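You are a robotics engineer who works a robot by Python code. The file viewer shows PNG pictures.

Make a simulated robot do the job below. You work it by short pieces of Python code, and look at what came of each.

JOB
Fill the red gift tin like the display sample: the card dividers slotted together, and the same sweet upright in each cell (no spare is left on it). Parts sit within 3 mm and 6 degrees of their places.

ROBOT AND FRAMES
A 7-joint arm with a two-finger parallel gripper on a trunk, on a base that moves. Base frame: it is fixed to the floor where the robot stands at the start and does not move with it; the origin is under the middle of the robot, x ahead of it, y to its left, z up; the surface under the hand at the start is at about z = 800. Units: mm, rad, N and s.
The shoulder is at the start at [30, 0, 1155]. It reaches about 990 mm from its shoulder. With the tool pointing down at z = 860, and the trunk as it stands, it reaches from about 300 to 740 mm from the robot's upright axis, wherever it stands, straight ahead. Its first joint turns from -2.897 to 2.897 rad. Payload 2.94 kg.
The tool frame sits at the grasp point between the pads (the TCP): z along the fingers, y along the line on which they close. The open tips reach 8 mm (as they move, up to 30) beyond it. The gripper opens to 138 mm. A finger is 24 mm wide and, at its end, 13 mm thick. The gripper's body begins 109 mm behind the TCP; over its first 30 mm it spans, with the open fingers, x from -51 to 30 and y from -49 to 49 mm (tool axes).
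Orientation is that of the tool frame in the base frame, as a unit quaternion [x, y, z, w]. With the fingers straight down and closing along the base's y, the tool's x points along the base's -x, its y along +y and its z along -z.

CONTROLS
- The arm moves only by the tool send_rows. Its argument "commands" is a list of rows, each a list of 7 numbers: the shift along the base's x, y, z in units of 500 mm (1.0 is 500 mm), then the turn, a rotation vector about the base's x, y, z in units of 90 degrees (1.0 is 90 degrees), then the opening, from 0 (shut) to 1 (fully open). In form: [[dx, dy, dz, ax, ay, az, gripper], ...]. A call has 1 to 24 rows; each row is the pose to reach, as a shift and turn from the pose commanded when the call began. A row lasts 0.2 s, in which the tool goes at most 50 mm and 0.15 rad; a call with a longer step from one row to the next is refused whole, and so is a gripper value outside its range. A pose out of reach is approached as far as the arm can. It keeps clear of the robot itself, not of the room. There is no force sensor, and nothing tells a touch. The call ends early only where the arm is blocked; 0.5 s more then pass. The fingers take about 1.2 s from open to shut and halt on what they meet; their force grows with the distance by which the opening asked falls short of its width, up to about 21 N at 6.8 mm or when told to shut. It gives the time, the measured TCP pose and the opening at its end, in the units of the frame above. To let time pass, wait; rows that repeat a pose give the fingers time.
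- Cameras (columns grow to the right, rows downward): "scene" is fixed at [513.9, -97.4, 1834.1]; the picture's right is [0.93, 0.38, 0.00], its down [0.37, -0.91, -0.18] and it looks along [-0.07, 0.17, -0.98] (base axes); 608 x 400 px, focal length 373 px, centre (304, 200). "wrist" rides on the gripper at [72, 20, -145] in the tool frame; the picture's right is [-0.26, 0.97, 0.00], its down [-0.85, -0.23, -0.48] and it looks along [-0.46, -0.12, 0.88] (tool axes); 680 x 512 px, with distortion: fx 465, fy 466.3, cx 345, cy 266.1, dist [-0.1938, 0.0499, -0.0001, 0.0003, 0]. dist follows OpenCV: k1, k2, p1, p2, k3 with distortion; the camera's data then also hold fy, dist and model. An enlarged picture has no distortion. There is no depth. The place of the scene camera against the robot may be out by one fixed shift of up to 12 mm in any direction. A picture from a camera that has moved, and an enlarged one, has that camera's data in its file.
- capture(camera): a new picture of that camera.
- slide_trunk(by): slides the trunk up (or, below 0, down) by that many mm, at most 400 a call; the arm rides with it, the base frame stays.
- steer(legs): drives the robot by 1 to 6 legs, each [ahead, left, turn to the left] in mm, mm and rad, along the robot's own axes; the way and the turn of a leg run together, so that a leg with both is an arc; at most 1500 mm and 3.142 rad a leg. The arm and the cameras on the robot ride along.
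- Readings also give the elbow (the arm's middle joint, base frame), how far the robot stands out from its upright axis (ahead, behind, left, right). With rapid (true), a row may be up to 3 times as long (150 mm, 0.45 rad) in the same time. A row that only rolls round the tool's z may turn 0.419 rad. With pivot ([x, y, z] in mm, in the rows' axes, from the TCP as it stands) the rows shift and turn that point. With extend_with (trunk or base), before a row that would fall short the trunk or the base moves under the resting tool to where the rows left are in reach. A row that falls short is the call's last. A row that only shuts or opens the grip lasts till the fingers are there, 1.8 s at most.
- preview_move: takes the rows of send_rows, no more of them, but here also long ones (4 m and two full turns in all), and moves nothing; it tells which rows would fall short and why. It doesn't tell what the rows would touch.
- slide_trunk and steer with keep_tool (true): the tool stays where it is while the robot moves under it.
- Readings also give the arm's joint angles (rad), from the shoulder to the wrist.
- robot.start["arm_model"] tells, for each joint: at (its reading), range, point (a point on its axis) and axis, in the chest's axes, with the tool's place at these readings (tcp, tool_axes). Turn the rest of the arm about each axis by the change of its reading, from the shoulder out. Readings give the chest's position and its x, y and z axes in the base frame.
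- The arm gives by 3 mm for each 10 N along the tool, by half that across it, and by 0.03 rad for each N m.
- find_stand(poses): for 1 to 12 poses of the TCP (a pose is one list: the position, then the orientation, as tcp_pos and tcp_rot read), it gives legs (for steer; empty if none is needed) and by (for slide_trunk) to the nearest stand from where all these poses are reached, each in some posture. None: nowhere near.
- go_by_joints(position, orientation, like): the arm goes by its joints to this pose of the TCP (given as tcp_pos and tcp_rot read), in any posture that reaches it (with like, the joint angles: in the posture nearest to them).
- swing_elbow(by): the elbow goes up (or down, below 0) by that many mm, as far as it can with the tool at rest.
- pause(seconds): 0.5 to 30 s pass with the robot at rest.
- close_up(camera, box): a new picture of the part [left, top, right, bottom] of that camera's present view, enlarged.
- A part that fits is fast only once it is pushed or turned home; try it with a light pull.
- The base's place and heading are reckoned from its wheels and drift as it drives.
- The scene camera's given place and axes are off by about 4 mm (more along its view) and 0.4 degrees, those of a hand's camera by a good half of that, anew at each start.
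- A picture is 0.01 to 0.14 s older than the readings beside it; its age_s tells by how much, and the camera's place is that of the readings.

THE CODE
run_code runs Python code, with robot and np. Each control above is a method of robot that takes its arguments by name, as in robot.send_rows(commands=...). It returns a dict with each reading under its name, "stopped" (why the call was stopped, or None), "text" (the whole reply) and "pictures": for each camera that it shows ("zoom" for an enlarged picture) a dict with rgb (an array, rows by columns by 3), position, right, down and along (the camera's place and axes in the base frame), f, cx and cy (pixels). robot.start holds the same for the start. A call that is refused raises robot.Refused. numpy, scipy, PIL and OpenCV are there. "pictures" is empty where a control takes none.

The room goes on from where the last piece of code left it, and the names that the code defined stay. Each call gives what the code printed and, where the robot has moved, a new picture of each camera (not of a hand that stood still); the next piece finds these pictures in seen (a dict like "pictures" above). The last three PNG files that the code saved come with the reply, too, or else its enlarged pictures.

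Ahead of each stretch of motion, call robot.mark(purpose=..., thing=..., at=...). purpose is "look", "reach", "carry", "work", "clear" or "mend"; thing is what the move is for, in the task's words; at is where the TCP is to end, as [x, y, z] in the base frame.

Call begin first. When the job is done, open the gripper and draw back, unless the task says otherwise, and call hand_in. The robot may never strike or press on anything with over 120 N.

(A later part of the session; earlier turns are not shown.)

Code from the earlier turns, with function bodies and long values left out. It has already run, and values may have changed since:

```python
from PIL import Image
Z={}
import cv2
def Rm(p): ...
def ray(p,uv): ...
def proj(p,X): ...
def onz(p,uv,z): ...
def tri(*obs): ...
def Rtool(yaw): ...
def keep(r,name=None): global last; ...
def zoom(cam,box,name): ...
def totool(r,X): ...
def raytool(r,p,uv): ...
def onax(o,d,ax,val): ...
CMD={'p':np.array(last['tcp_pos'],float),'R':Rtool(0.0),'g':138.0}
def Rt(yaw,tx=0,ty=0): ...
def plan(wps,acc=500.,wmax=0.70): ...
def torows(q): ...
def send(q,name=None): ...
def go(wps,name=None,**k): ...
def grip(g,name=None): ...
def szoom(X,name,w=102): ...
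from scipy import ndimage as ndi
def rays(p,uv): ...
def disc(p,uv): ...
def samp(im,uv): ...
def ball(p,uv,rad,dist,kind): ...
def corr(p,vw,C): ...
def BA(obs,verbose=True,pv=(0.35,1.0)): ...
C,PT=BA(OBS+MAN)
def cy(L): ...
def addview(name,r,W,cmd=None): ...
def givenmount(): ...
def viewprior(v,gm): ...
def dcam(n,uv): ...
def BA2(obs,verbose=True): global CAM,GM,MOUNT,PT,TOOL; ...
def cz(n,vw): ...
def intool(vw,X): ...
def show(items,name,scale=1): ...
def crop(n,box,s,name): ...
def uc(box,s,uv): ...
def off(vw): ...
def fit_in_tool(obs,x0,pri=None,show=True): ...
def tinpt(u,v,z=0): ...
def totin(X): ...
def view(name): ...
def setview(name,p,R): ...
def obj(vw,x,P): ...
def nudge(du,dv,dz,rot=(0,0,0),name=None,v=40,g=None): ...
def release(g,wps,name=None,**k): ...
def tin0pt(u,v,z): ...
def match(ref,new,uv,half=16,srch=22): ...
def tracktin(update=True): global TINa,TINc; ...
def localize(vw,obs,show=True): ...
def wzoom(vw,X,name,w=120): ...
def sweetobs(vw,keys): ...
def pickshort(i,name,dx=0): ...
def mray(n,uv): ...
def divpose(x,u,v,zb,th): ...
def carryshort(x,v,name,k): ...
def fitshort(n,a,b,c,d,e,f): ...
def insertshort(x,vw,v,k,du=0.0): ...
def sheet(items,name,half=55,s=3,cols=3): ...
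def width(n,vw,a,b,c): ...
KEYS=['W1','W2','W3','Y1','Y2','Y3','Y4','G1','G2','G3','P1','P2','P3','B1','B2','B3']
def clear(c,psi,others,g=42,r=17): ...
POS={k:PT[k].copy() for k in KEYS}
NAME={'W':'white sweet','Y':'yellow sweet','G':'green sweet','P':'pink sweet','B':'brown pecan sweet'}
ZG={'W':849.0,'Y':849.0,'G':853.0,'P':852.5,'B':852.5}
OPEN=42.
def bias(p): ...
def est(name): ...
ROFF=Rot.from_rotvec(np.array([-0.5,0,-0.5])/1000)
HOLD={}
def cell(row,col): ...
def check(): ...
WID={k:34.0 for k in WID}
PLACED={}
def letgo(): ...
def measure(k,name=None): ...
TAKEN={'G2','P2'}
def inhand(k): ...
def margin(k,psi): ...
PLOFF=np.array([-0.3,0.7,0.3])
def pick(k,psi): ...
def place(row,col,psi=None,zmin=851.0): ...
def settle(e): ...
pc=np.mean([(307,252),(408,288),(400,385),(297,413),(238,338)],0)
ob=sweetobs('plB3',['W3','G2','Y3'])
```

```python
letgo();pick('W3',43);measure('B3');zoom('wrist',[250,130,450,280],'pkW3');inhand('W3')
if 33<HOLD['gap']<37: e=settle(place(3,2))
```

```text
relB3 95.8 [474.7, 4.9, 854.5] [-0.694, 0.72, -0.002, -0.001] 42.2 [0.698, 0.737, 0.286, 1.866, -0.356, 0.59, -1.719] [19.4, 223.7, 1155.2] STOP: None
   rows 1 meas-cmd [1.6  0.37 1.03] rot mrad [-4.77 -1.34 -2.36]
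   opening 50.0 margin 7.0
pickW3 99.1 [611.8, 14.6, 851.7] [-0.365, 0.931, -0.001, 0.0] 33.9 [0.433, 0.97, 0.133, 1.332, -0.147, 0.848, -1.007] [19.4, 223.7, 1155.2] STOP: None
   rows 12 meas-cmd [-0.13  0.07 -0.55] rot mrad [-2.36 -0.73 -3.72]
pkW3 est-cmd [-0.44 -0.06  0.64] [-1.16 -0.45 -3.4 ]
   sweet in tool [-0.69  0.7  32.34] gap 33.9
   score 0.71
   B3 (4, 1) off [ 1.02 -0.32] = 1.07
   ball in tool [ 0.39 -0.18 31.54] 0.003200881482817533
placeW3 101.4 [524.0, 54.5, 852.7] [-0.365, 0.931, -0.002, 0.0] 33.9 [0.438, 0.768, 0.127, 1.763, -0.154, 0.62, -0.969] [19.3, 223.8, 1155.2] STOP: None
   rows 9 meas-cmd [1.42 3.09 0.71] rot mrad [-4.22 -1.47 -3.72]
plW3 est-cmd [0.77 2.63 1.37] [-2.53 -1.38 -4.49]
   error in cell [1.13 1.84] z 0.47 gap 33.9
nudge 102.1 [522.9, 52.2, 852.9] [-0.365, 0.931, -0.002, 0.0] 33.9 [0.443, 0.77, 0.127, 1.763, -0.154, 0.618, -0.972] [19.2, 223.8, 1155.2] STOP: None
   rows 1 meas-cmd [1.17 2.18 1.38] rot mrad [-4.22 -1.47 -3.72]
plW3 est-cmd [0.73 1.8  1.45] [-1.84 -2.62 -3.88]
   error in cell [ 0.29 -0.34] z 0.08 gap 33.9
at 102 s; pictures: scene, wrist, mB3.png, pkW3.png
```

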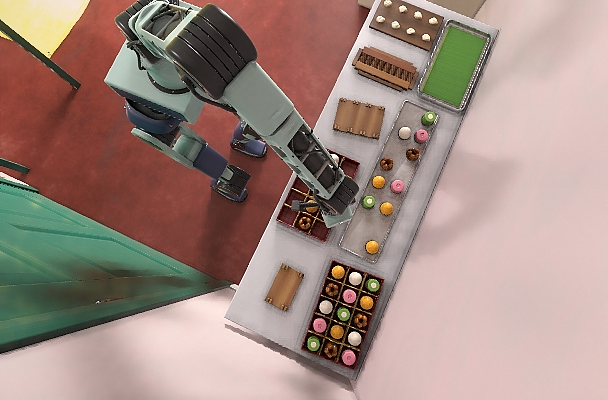

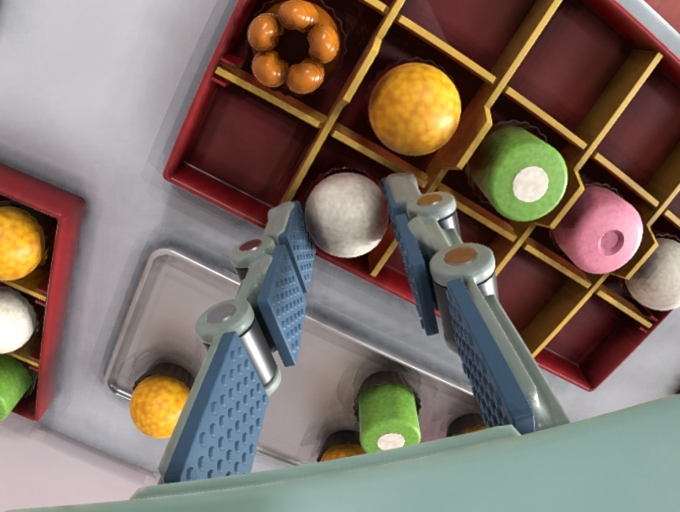

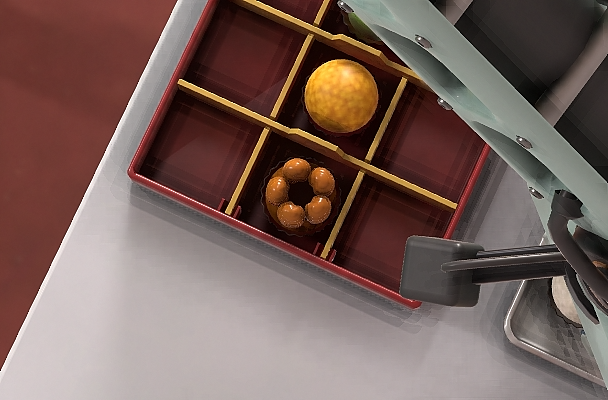

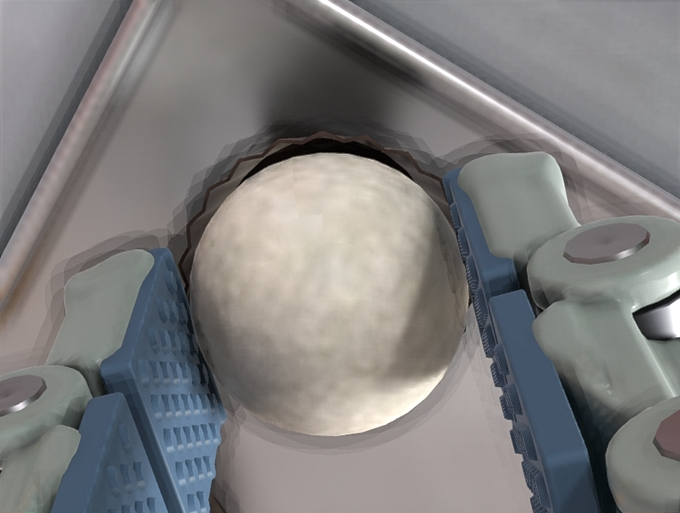

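```python
ZG.update(W=851.0,Y=851.0)
def inhand(k):
    n='pk'+k;zoom('wrist',[250,130,450,280],n);p=cz(n,n);t=k[0];X=POS[k].copy();u=None
    if t in 'WY':
        X[2]=820.8;b=ball(p,proj(p,X)[0],17,np.linalg.norm(X-p['position']),t)
        if b is not None and b[2]<0.012:u=b[0]
    elif t=='G':
        X[2]=839.5;uv=proj(p,X)[0];im=p['rgb'].astype(float);m=(im[...,2]/(im[...,1]+1)>0.75)&(im.sum(2)>250);lab,_=ndi.label(m);l=lab[int(uv[1]),int(uv[0])]
        if l and 6000<(lab==l).sum()<16000: u=ndi.center_of_mass(lab==l)[::-1]
    if u is not None:
        d=onax(*mray(n,u),2,TOOL[n][0][2]-X[2]);print('   seen in tool',d)
        if abs(d[0]-HOLD['x'])<2.5: HOLD['x']=0.4*HOLD['x']+0.6*d[0]
def cycle(k,row,col,psi=43,ppsi=None,chk=()):
    letgo();pick(k,psi);inhand(k)
    for j in chk: measure(j)
    if 33<HOLD['gap']<37 and abs(HOLD['x'])<4: return settle(place(row,col,ppsi))
    print('odd grasp')
print({k:round(float(margin(k,43)),1) for k in KEYS if k not in TAKEN})
e=cycle('G3',4,0,chk=['W3'])
```

```text
{'W2': 7.0, 'Y1': 7.0, 'Y2': 7.0, 'Y4': 7.0, 'G1': 7.0, 'G3': 7.0, 'P1': 7.0, 'P3': 7.0, 'B1': 7.0, 'B2': 7.0}
relW3 102.9 [522.7, 52.0, 853.0] [-0.365, 0.931, -0.002, 0.0] 41.7 [0.443, 0.768, 0.127, 1.763, -0.154, 0.618, -0.972] [19.3, 223.7, 1155.2] STOP: None
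   rows 1 meas-cmd [0.97 1.98 1.48] rot mrad [-4.22 -1.47 -3.72]
   opening 50.0 margin 7.0
pickG3 105.5 [615.9, 123.9, 853.3] [-0.365, 0.931, -0.002, 0.0] 35.4 [0.258, 0.909, 0.134, 1.457, -0.152, 0.784, -0.815] [19.3, 223.8, 1155.2] STOP: None
   rows 9 meas-cmd [1.09 0.41 0.05] rot mrad [-4.22 -1.47 -3.72]
pkG3 est-cmd [0.62 0.45 0.51] [-2.46 -2.07 -3.79]
   sweet in tool [ 0.45  1.12 33.21] gap 35.4
   seen in tool [ 1.25 -0.17 13.71]
   W3 (3, 2) off [-0.13 -0.86] = 0.87
placeG3 108.2 [426.1, 8.5, 854.3] [-0.365, 0.931, -0.002, 0.0] 35.4 [0.614, 0.651, 0.117, 2.023, -0.159, 0.475, -1.126] [19.0, 223.9, 1155.3] STOP: None
   rows 12 meas-cmd [0.73 1.28 1.44] rot mrad [-4.22 -1.47 -3.72]
plG3 est-cmd [0.53 1.73 0.98] [-3.12 -1.38 -4.44]
   error in cell [0.89 0.92] z 0.08 gap 35.4
at 108 s; pictures: scene, wrist, pkG3.png, mW3.png
```

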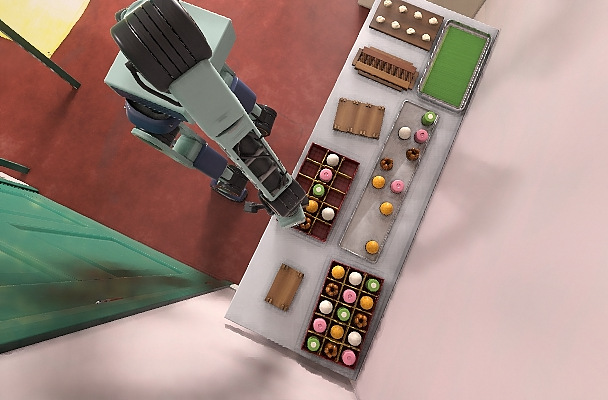

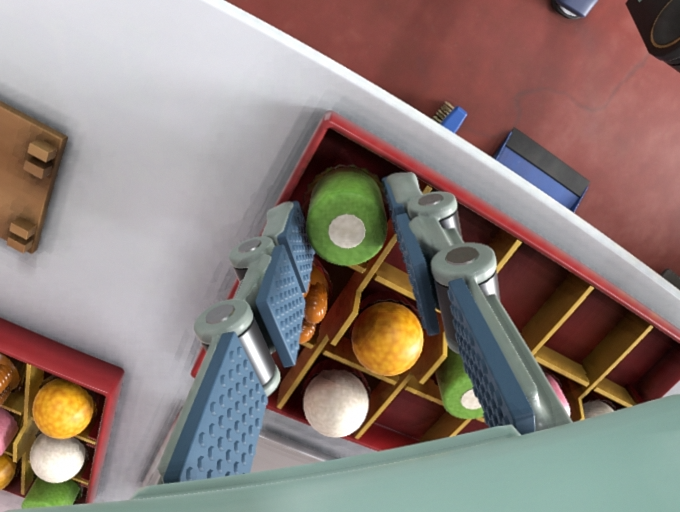

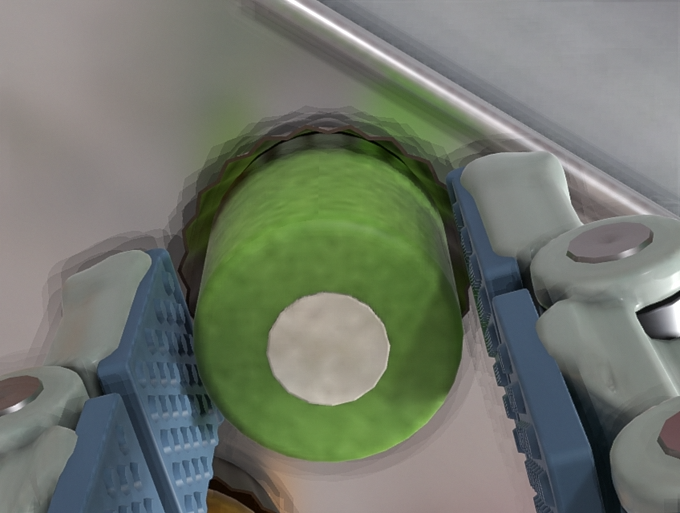

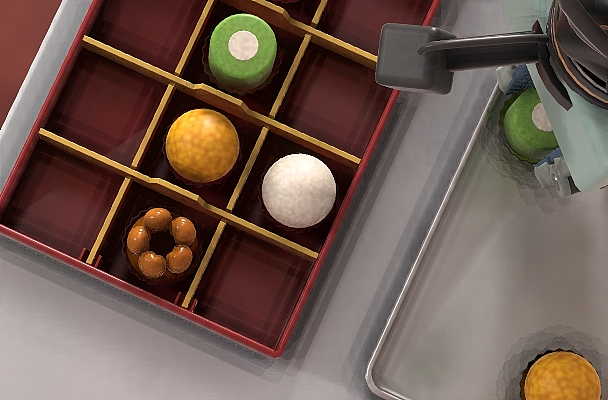

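```python
PLOFF=np.array([0.0,1.0,0.5])
e=cycle('P3',4,2,chk=['G3','B3'])
```

```text
relG3 108.8 [426.5, 8.2, 853.8] [-0.365, 0.931, -0.002, 0.001] 42.1 [0.614, 0.651, 0.117, 2.023, -0.159, 0.473, -1.126] [19.3, 223.7, 1155.2] STOP: None
   rows 1 meas-cmd [1.13 0.98 0.94] rot mrad [-3.49 -3.33 -3.72]
   opening 50.0 margin 7.0
pickP3 112.3 [674.3, 195.4, 851.8] [-0.365, 0.931, -0.001, 0.0] 35.7 [0.115, 1.038, 0.136, 1.189, -0.152, 0.923, -0.702] [19.3, 223.7, 1155.2] STOP: None
   rows 13 meas-cmd [ 0.86  0.14 -1.15] rot mrad [-2.36 -0.73 -3.72]
pkP3 est-cmd [ 0.52  0.54 -0.47] [-2.49 -1.02 -4.56]
   sweet in tool [ 0.41  0.96 31.93] gap 35.7
   G3 (4, 0) off [0.91 0.24] = 0.94
   score 0.7
   B3 (4, 1) off [ 1.02 -0.32] = 1.07
placeP3 115.0 [521.2, 3.9, 852.2] [-0.365, 0.931, -0.003, 0.001] 35.7 [0.524, 0.799, 0.127, 1.696, -0.155, 0.651, -1.059] [18.9, 223.9, 1155.3] STOP: None
   rows 12 meas-cmd [-0.34  0.42  0.82] rot mrad [-5.35 -4.06 -3.72]
plP3 est-cmd [-0.74  0.34  1.44] [-4.56 -3.53 -3.72]
   error in cell [-0.6  -0.82] z 0.34 gap 35.7
at 115 s; pictures: scene, wrist, pkP3.png, mG3.png, mB3.png
```

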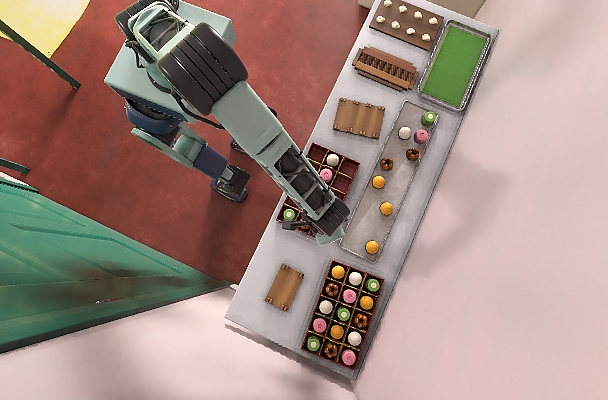

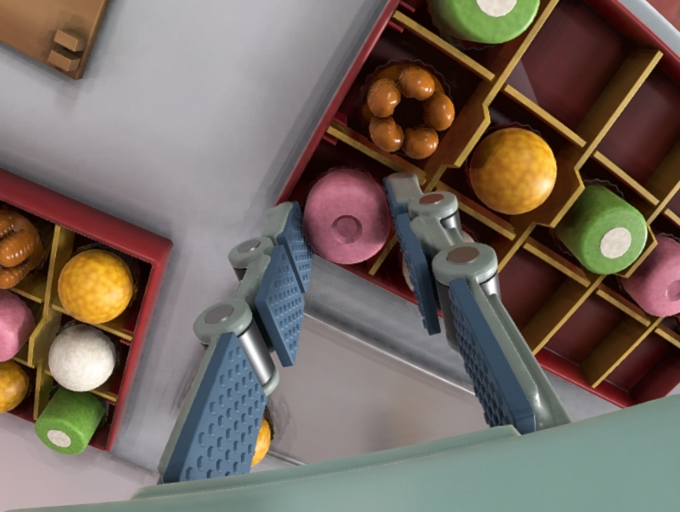

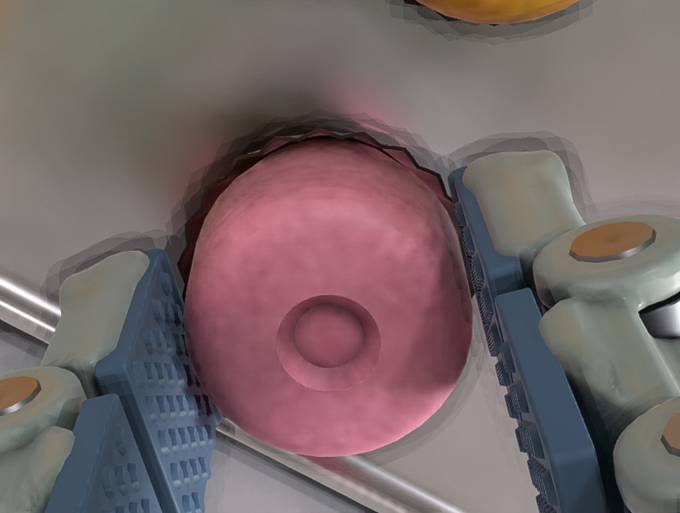

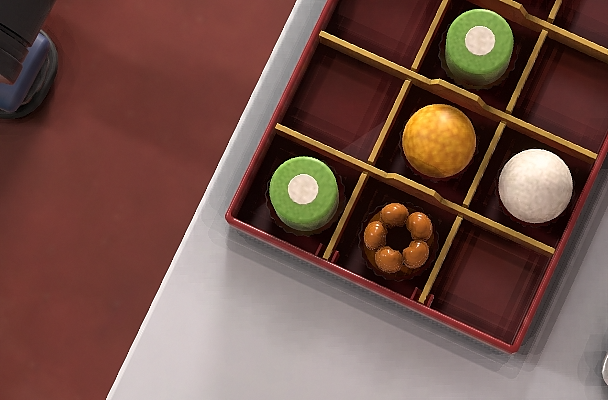

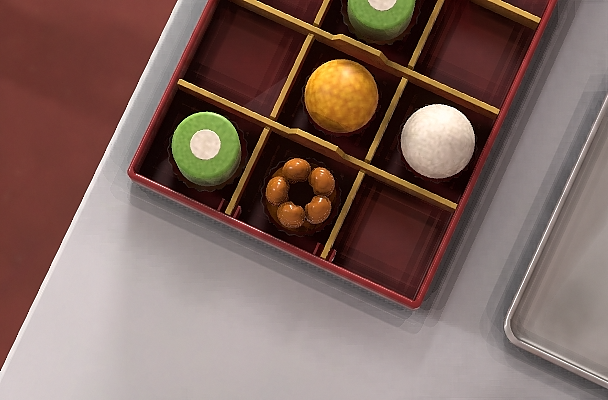

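```python
e=cycle('B2',2,2,chk=['P3','W3'])
```

```text
relP3 115.6 [521.2, 3.7, 852.3] [-0.365, 0.931, 0.0, 0.001] 41.3 [0.529, 0.801, 0.131, 1.693, -0.152, 0.658, -1.065] [19.1, 223.9, 1155.2] STOP: None
   rows 1 meas-cmd [-0.34  0.22  0.92] rot mrad [ 0.23 -1.86 -3.72]
   opening 50.0 margin 7.0
pickB2 118.9 [625.5, 247.7, 852.7] [-0.365, 0.931, 0.0, 0.0] 34.4 [0.045, 0.918, 0.136, 1.445, -0.154, 0.789, -0.6] [19.3, 223.7, 1155.2] STOP: None
   rows 12 meas-cmd [ 1.03  1.26 -0.25] rot mrad [-0.5   0.   -3.72]
pkB2 est-cmd [ 0.46  1.21 -0.15] [-0.97  0.05 -5.16]
   sweet in tool [ 0.83  0.37 32.25] gap 34.4
   score 0.91
   P3 (4, 2) off [-0.48 -0.18] = 0.51
   W3 (3, 2) off [-0.12 -0.85] = 0.86
placeB2 121.4 [526.1, 100.5, 852.7] [-0.365, 0.931, -0.001, 0.0] 34.4 [0.351, 0.749, 0.129, 1.808, -0.157, 0.593, -0.873] [19.0, 223.8, 1155.3] STOP: None
   rows 11 meas-cmd [ 1.16 -0.02  1.  ] rot mrad [-2.36 -0.73 -3.72]
plB2 est-cmd [0.14 0.06 1.1 ] [-0.86 -1.99 -3.9 ]
   error in cell [ 0.22 -0.95] z -0.0 gap 34.4
at 121 s; pictures: scene, wrist, pkB2.png, mP3.png, mW3.png
```

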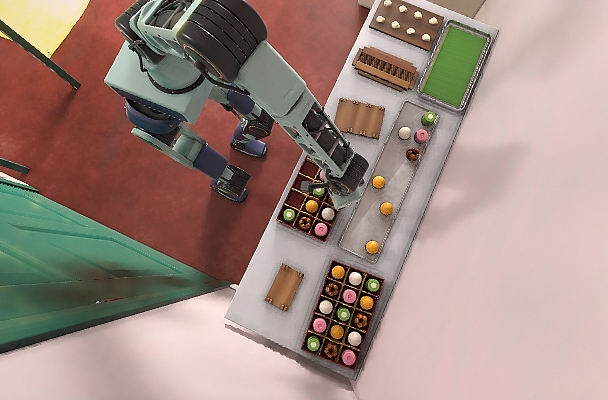

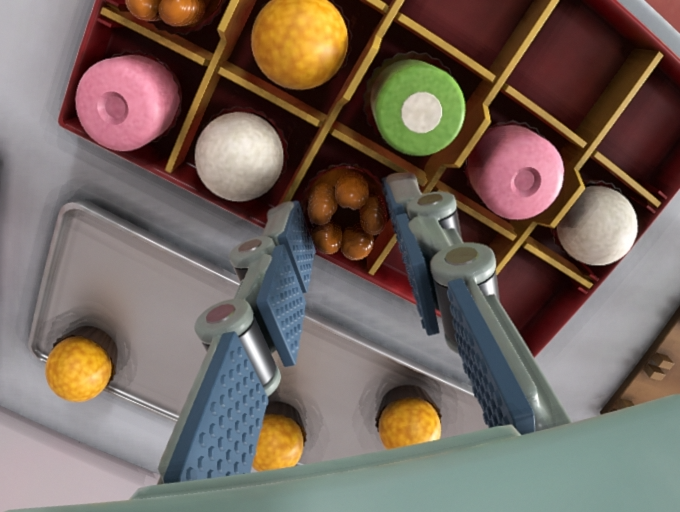

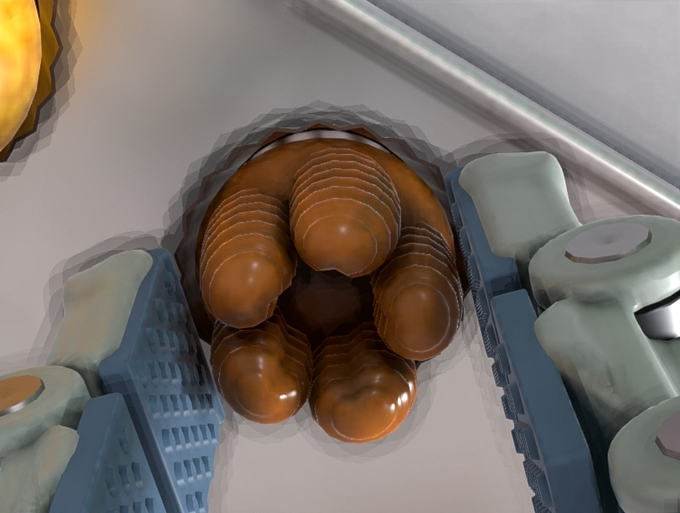

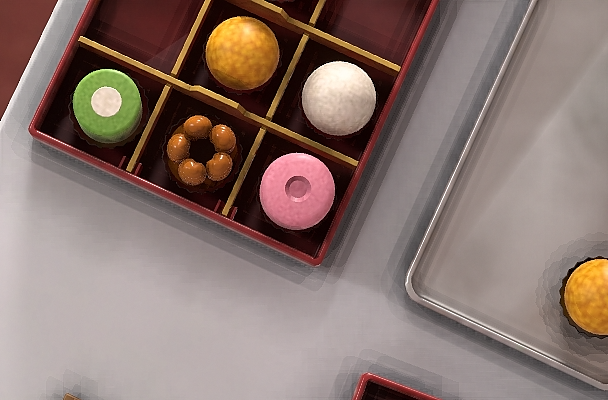

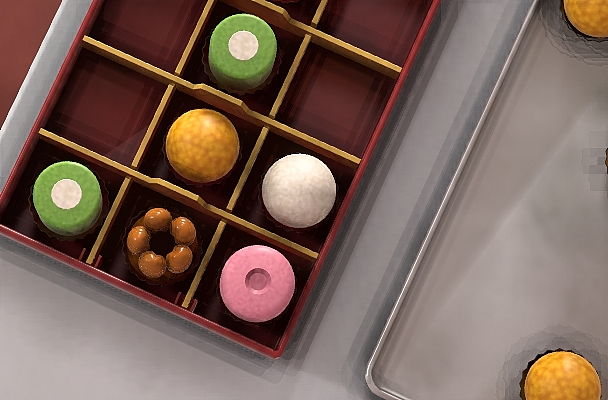

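```python
e=cycle('Y2',1,2,chk=['B2'])
```

```text
relB2 122.1 [525.6, 101.5, 852.4] [-0.365, 0.931, -0.002, 0.002] 41.9 [0.347, 0.745, 0.127, 1.813, -0.159, 0.588, -0.869] [19.1, 223.8, 1155.2] STOP: None
   rows 1 meas-cmd [0.66 0.98 0.7 ] rot mrad [-2.75 -5.19 -3.72]
   opening 50.0 margin 7.0
pickY2 124.8 [667.1, 127.1, 850.9] [-0.365, 0.931, -0.001, 0.0] 35.2 [0.227, 1.037, 0.138, 1.196, -0.152, 0.916, -0.81] [19.4, 223.7, 1155.2] STOP: None
   rows 10 meas-cmd [-0.2   0.88 -0.35] rot mrad [-2.36 -0.73 -3.72]
pkY2 est-cmd [-0.64  1.12  0.47] [-2.46 -2.36 -4.75]
   sweet in tool [-0.01 -0.23 31.17] gap 35.2
   seen in tool [ 0.98 -0.03 30.37]
   score 0.71
   B2 (2, 2) off [-0.2 -0.8] = 0.83
placeY2 127.1 [526.3, 150.5, 852.7] [-0.365, 0.931, 0.0, 0.0] 35.2 [0.253, 0.735, 0.131, 1.841, -0.161, 0.578, -0.768] [18.4, 223.4, 1155.5] STOP: None
   rows 10 meas-cmd [-0.    1.77  1.65] rot mrad [-0.5   0.   -3.72]
plY2 est-cmd [-0.92  2.1   1.57] [-0.06  0.33 -3.61]
   error in cell [-0.93  1.13] z 0.9 gap 35.2
nudge 127.3 [526.3, 150.4, 852.7] [-0.366, 0.931, 0.0, 0.0] 35.2 [0.253, 0.735, 0.131, 1.841, -0.161, 0.576, -0.77] [18.5, 223.5, 1155.5] STOP: None
   rows 1 meas-cmd [-0.7   2.52  2.55] rot mrad [-0.5   0.   -1.86]
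plY2 est-cmd [-1.59  2.88  2.48] [-0.03  0.07 -2.3 ]
   error in cell [-0.9   1.06] z 0.92 gap 35.2
at 127 s; pictures: scene, wrist, pkY2.png, mB2.png
```

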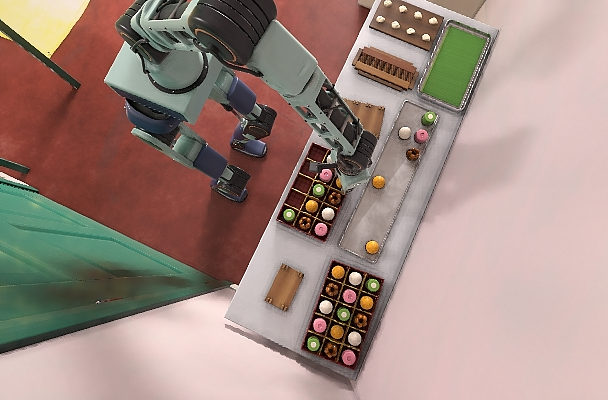

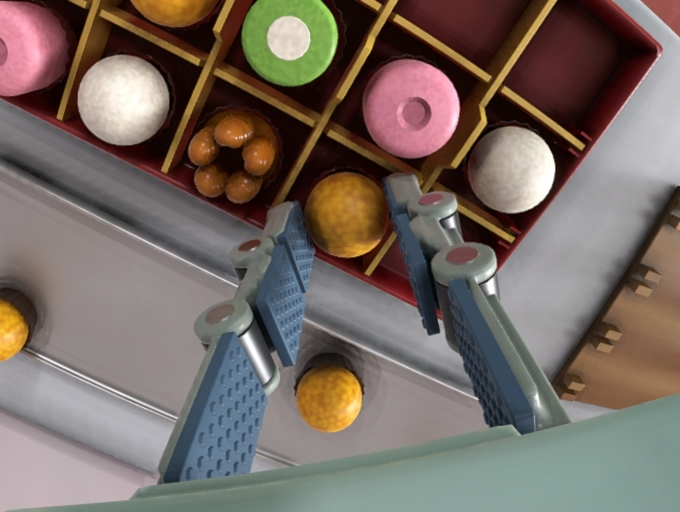

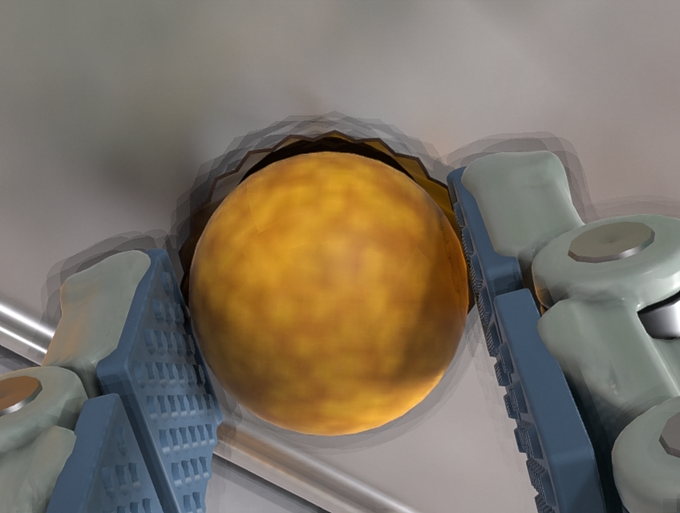

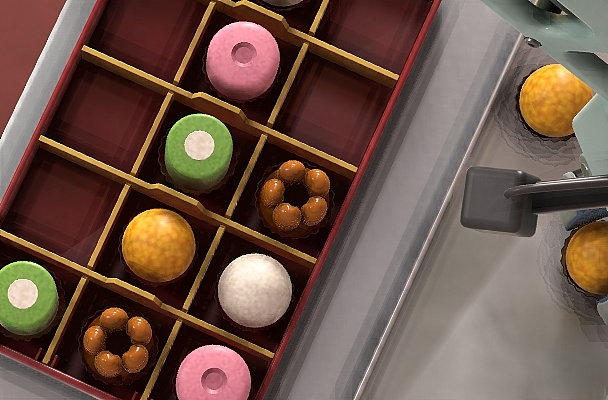

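```python
PT['W1']=cell(0,1)+[0.35,0.87,820.8];PT['W3']=cell(3,2)+[-0.15,-0.85,820.8]
ob=sweetobs('plY2',['W1','G2','W3','Y1']);localize('plY2',ob)
p,R=TOOL['plY2'];print(p,'grasp z',HOLD['z'],'yellow',totin(p+R.apply([0.8,0,30.4]))-totin(cell(1,2)))
zoom('wrist',[250,130,450,280],'plY2')
```

```text
plY2 corr [ 2.28 -0.1  -1.36 -0.02  4.55 -1.09] res [0.27 0.86 1.13 0.25] true-cmd [0.69 2.78 1.12] [-0.05  4.63 -3.39]
[527.69 150.66 851.28] grasp z 851.1693331519141 yellow [  1.19   1.49 820.88]
at 127 s; pictures: plY2_W3.png, plY2_Y1.png, plY2.png
```

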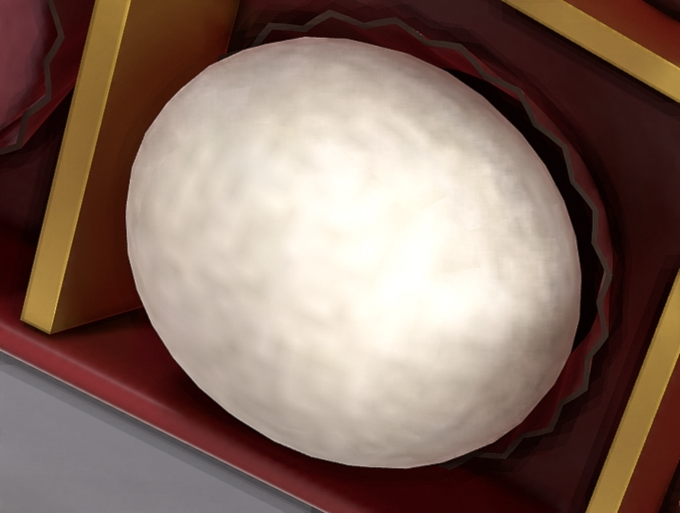

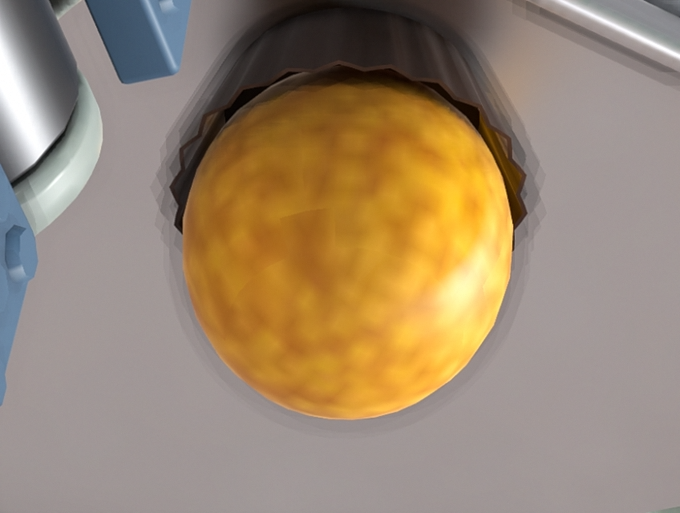

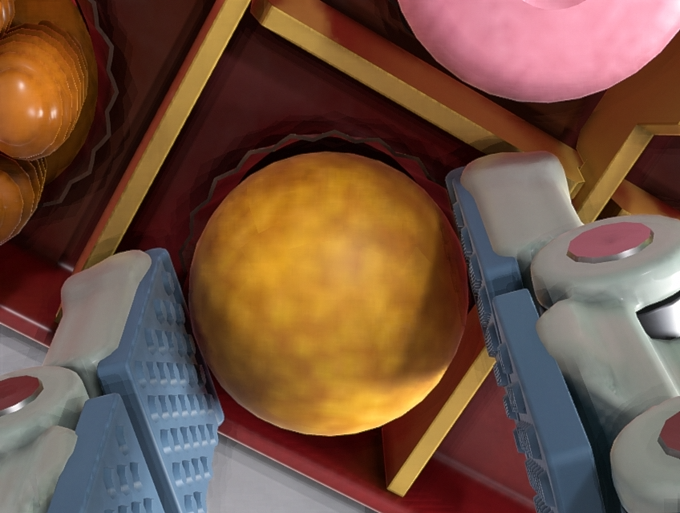

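```python
tracktin(update=False)
for j in ['G3','B3','P3','Y3','W3','G2']: measure(j)
for o in ob: print(o[0],o[1],proj(cz(o[0],'plY2'),o[2]))
Image.fromarray(Z['plY2_G2']['rgb']).save('a.png');Image.fromarray(Z['plY2_W1']['rgb']).save('b.png');Image.fromarray(Z['mG2']['rgb']).save('c.png')
```

```text
-73 -121.5 [-4.16  0.1 ] 0.99
73 -121.5 [-3.97  0.15] 0.986
-73 121.5 [-4.14  0.16] 0.985
73 121.5 [ 4.86 -6.79] 0.726
   G3 (4, 0) off [0.91 0.24] = 0.94
   score 0.71
   B3 (4, 1) off [ 1.02 -0.32] = 1.07
   score 0.91
   P3 (4, 2) off [-0.48 -0.18] = 0.51
   Y3 (3, 1) off [-0.97  0.27] = 1.01
   W3 (3, 2) off [-0.12 -0.85] = 0.85
   G2 (2, 1) off [-1.85 -0.58] = 1.94
plY2_W1 [337.07 238.38] [[338.83 241.11]]
plY2_G2 (np.float64(360.94425135164954), np.float64(213.60432527860533)) [[354.91 225.53]]
plY2_W3 [363.76 260.39] [[357.68 246.69]]
plY2_Y1 [347.47 243.65] [[348.23 241.26]]
at 127 s; pictures: a.png, b.png, c.png
```

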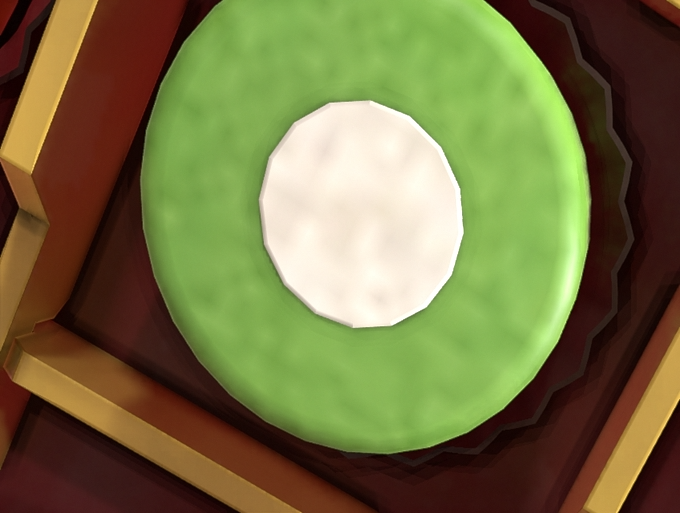

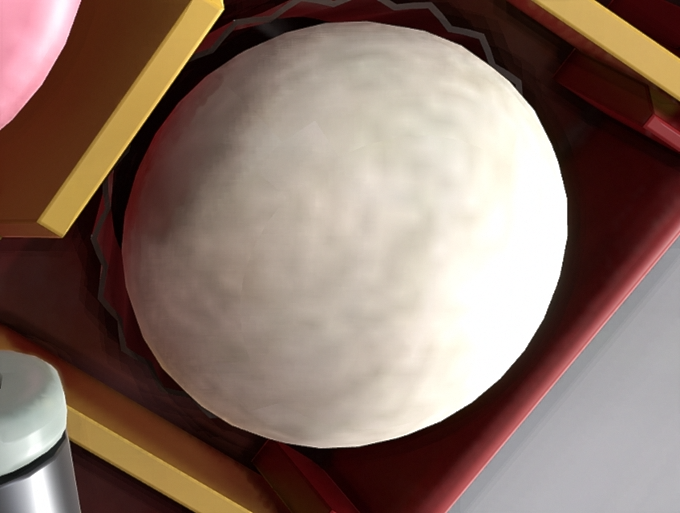

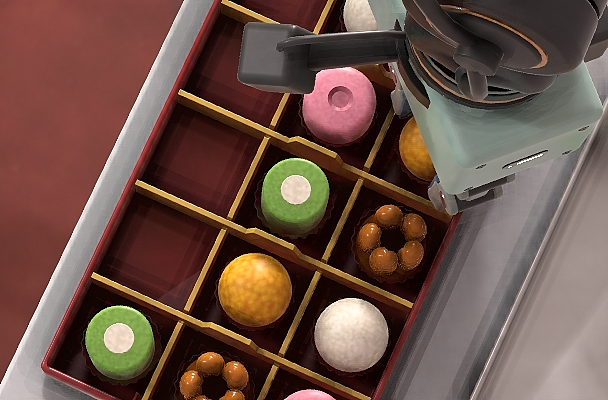

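```python
tracktin()
OFFS={}
def remeasure(keys):
    for j in keys:
        e=measure(j)
        if e is not None:
            OFFS[j]=e;z={'G':839.5,'W':820.8,'Y':820.8,'P':836.2,'B':834.6}[j[0]];r_,c_=PLACED[j]
            PT[j]=tinpt((c_-1)*48.45+e[0],(2-r_)*48.4+e[1],z)
remeasure(['G3','B3','P3','Y3','W3','G2','B2'])
ob=[(o[0],o[1],PT[o[0][5:]],o[3]) for o in ob if o[0][5:]!='W1']
localize('plY2',ob)
p,R=TOOL['plY2'];print(p,'grasp z',HOLD['z'],'yellow',totin(p+R.apply([0.8,0,30.4]))-totin(cell(1,2)))
grid=[np.array([tinpt(u,-119,820),tinpt(u,119,820)]) for u in(-24.2,24.2)]+[np.array([tinpt(-71,v,820),tinpt(71,v,820)]) for v in(-72.5,-24.2,24.2,72.5)]
show([(cz('mY3','S'),grid+[[cell(r_,c_)+[0,0,836]] for r_ in range(5) for c_ in range(3)])],'a',2)
```

```text
-73 -121.5 [-4.15  0.11] 0.99
73 -121.5 [-3.98  0.16] 0.986
-73 121.5 [-4.14  0.16] 0.985
73 121.5 [ 5.   -7.01] 0.729
tin [473.62 101.61 820.  ] -2.328453634239413
   G3 (4, 0) off [3.86 0.15] = 3.86
   score 0.7
   B3 (4, 1) off [3.96 0.2 ] = 3.96
   score 0.92
   P3 (4, 2) off [2.37 0.6 ] = 2.44
   Y3 (3, 1) off [1.51 0.58] = 1.62
   W3 (3, 2) off [ 2.46 -0.09] = 2.46
   G2 (2, 1) off [ 0.27 -0.32] = 0.41
   score 0.68
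   B2 (2, 2) off [1.95 0.15] = 1.96
plY2 corr [ 1.07 -0.5  -0.78 -0.63  0.42 -0.67] res [0.12 0.06 0.08] true-cmd [-0.52  2.38  1.71] [-0.66  0.5  -2.97]
[526.48 150.26 851.86] grasp z 851.1693331519141 yellow [  1.81   1.78 821.46]
at 127 s; pictures: mG2.png, mB2.png, a.png
```

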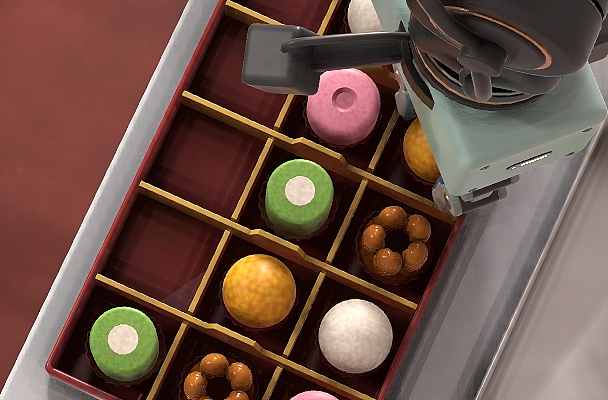

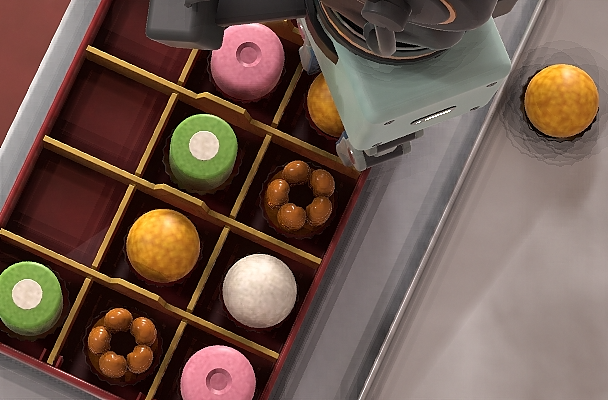

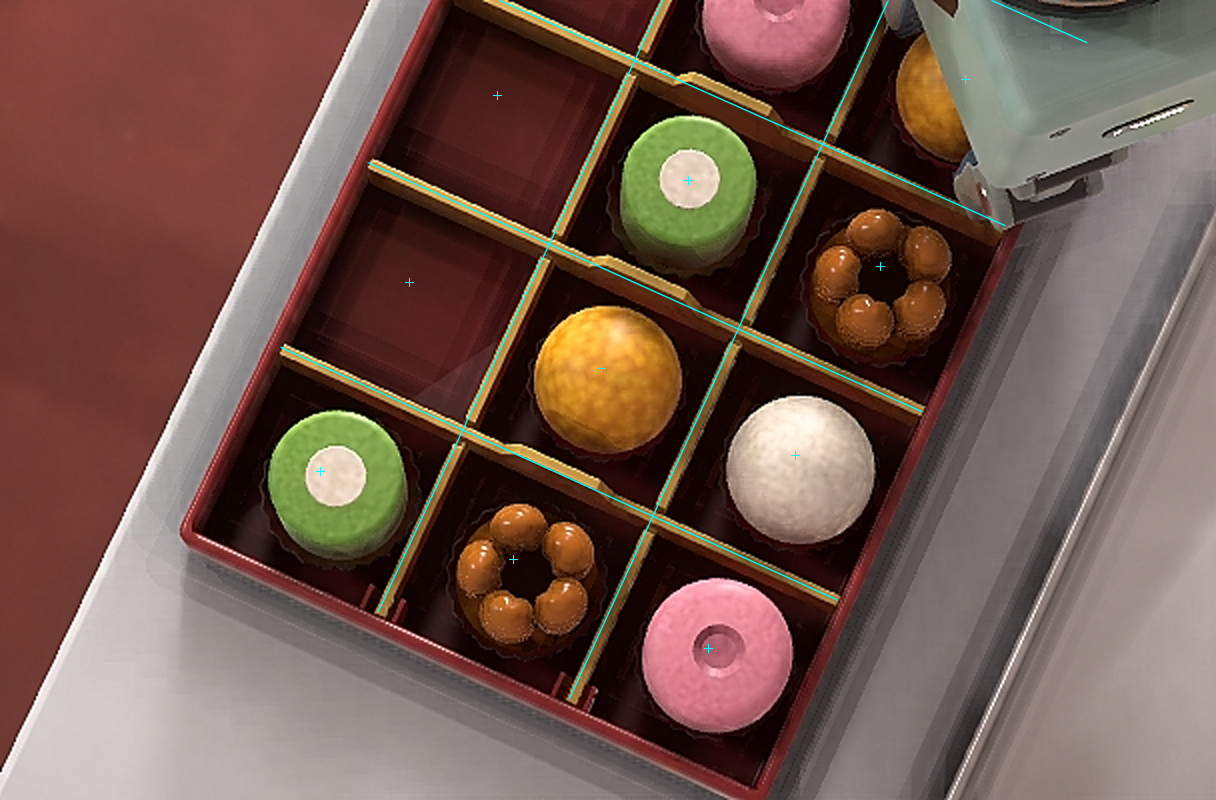

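```python
robot.mark(purpose='mend',thing='yellow sweet, to the centre of its cell after the tin slid',at=[524.7,148.5,852.8])
go([dict(p=CMD['p']+[-2.1,-0.2,2.2],v=20)],'nudge');e=check()
def precise(vw,keys,z=None):
    ob=sweetobs(vw,keys);localize(vw,ob);p,R=TOOL[vw]
    e=(totin(p+R.apply([HOLD['x'],0,p[2]-815]))-totin(cell(*HOLD['cell'])))[:2];print('   precise error',e,'z',round(p[2],2),'grasp z',round(HOLD['z'],2));return e
HOLD['x']=0.8
precise('plY2',['G2','W3','Y1'])
```

```text
nudge 128.0 [526.1, 148.2, 853.1] [-0.365, 0.931, 0.001, 0.0] 35.2 [0.258, 0.733, 0.133, 1.843, -0.161, 0.578, -0.771] [18.9, 223.3, 1155.3] STOP: None
   rows 1 meas-cmd [1.2  0.52 0.75] rot mrad [ 1.36  0.73 -3.72]
plY2 est-cmd [0.47 0.68 0.81] [ 2.52  0.14 -3.64]
   error in cell [ 0.78 -0.56] z 1.44 gap 35.2
plY2 corr [ 0.46  0.09 -1.18 -0.97  0.8   0.  ] res [0.14 0.11 0.12] true-cmd [ 0.92  0.77 -0.36] [ 1.54  0.93 -3.63]
   precise error [1.2  0.03] z 851.99 grasp z 851.17
at 128 s; pictures: scene, wrist, plY2_G2.png, plY2_W3.png, plY2_Y1.png
```

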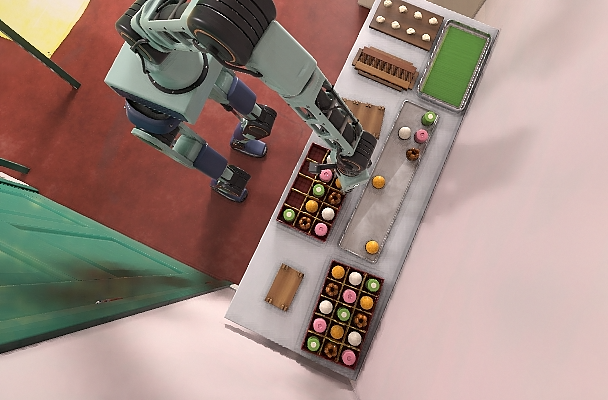

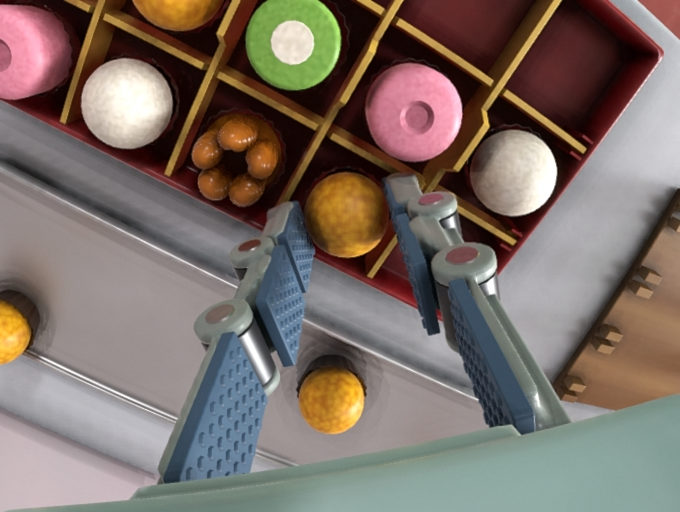

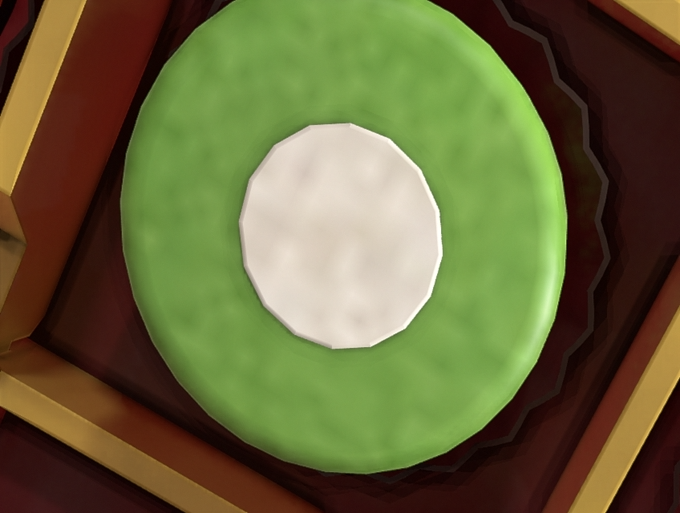

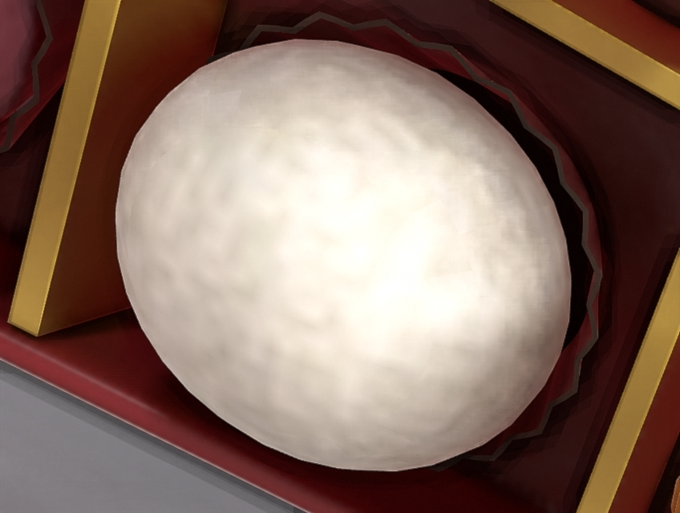

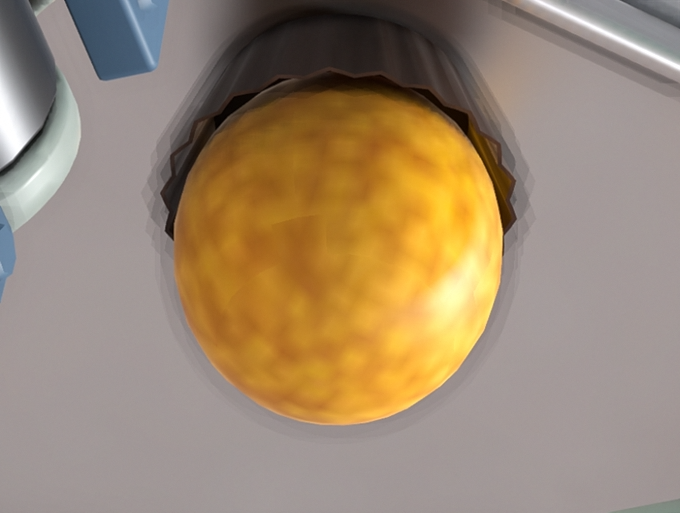

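```python
from matplotlib.path import Path as MPath
```

```text
Traceback (most recent call last):
  File "code87", line 2, in <module>
    from matplotlib.path import Path as MPath
ModuleNotFoundError: No module named 'matplotlib'
at 128 s; pictures: none, as the robot has not moved
```

```python
MASK=np.zeros((512,680),np.uint8)
for poly in ([(288,198),(314,235),(302,365),(280,400),(258,485),(155,490),(192,312),(228,243)],[(383,173),(417,170),(460,198),(500,255),(573,428),(508,434),(418,337),(388,232)],[(303,165),(392,165),(392,270),(303,270)],[(0,512),(130,488),(680,392),(680,512)]):
    cv2.fillPoly(MASK,[np.array(poly,np.int32)],1)
MASK[:2]=1;MASK[-2:]=1;MASK[:,:2]=1;MASK[:,-2:]=1
FREE=ndi.distance_transform_edt(MASK==0)
def landmarks(vw,skip=()):
    out=[];p=cz('raw'+vw,vw)
    cand=['sW','sG','sY2','sG2','sW2']+[k for k in KEYS if k[0] in'WYG' and (k not in TAKEN or k in OFFS)]
    for k in cand:
        if k in skip: continue
        c=Rm(p)@(PT[k]-p['position'])
        if c[2]<60 or np.hypot(c[0],c[1])/c[2]>1.05: continue
        uv=proj(p,PT[k])[0]
        if not(0<=uv[0]<680 and 0<=uv[1]<512): continue
        need=(7 if k.lstrip('s')[0]=='G' else 13)*465/c[2]
        if FREE[int(uv[1]),int(uv[0])]>need: out.append((np.linalg.norm(c),k))
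    return [k for _,k in sorted(out)][:4]
def fix(vw,skip=()):
    ks=landmarks(vw,skip);ob=sweetobs(vw,ks);print('   landmarks',[o[0] for o in ob])
    if len(ob)>=1:
        p0=TOOL[vw][0].copy();localize(vw,ob)
        if len(ob)==1: setview(vw,(TOOL[vw][0]+p0)/2,TOOL[vw][1])
    return TOOL[vw]
def regrip(k,psi=43,z=None,close=31,hop=898):
    z=z or ZG[k[0]];tg=np.r_[PT[k][:2],z];tg=tg-bias(tg)-[0.2,0.8,0.3]
    robot.mark(purpose='mend',thing=NAME[k[0]]+' that stands off the centre of its cell',at=[float(x) for x in tg])
    p0=CMD['p'].copy()
    q=plan([dict(p=[p0[0],p0[1],hop],r=14,v=150),dict(p=[tg[0],tg[1],hop+2],R=ROFF.inv()*Rtool(psi),g=OPEN,r=14),dict(p=tg,v=55)])
    q=np.vstack([q,np.r_[q[-1][:6],close]])
    r=send(q,'regrip'+k);est('rg'+k);p,R=fix('rg'+k,[k])
    d=R.inv().apply(np.r_[PT[k][:2],820]-p);print('   sweet in tool',d,'gap',r['finger_gap'])
    HOLD.update(k=k,psi=psi,x=d[0],y=d[1],z=p[2],zt=p[2],gap=r['finger_gap'],cell=PLACED[k])
    e=(p+R.apply([d[0],0,p[2]-815])-cell(*PLACED[k]))[:2];print('   error now',e,'z',p[2]);return e
def err(name=None):
    k=HOLD['k'];n=name or 'pl'+k;est(n);p,R=fix(n,[k])
    e=(p+R.apply([HOLD['x'],0,p[2]-815])-cell(*HOLD['cell']))[:2];print('   ERROR',e,round(float(np.linalg.norm(e)),2),'dz',round(p[2]-HOLD['z'],2),'z',round(p[2],1));return np.r_[e,p[2]-HOLD['z']]
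def shift(e,lift=3.0):
    vw='rg'+HOLD['k'];cur=TOOL[vw][0];tg=cur-np.r_[e[:2],0]+[0,0,0.2]-(0.5*(cur-CMD['p'])+0.5*np.array([0.1,0.3,-0.1]))
    robot.mark(purpose='mend',thing=NAME[HOLD['k'][0]]+' to the centre of its cell',at=[float(x) for x in tg])
    p0=CMD['p'].copy()
    go([dict(p=p0+[0,0,lift],v=20),dict(p=tg+[0,0,lift],v=20),dict(p=tg,v=15)],'shift');return err()
ZG.update(W=852.5,Y=852.5,G=854.0,P=853.7,B=854.0)
letgo()
e=regrip('G3')
zoom('wrist',[250,130,450,280],'rgG3')
```

```text
relY2 128.6 [525.9, 148.1, 853.1] [-0.365, 0.931, 0.0, 0.0] 42.7 [0.257, 0.731, 0.131, 1.845, -0.162, 0.574, -0.771] [18.9, 223.4, 1155.4] STOP: None
   rows 1 meas-cmd [1.   0.42 0.75] rot mrad [-0.5   0.   -3.72]
regripG3 131.5 [424.7, 8.9, 854.9] [-0.365, 0.931, 0.002, 0.0] 34.8 [0.627, 0.648, 0.129, 2.023, -0.166, 0.483, -1.124] [18.9, 223.3, 1155.4] STOP: None
   rows 11 meas-cmd [-0.39  2.2   0.65] rot mrad [ 3.22  1.47 -3.72]
rgG3 est-cmd [-1.01  1.32  0.18] [ 2.55  2.87 -3.81]
   landmarks ['rgG3_Y3', 'rgG3_W3', 'rgG3_sW']
rgG3 corr [ 0.53 -0.68 -0.09  0.35  0.43 -0.81] res [0.01 0.05 0.04] true-cmd [-0.48  0.64  0.09] [ 2.9   3.29 -4.61]
   sweet in tool [-0.06 -0.88 34.34] gap 34.8
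   error now [3.25 0.66] z 854.3401974226012
at 132 s; pictures: scene, wrist, rgG3_W3.png, rgG3_sW.png, rgG3.png
```

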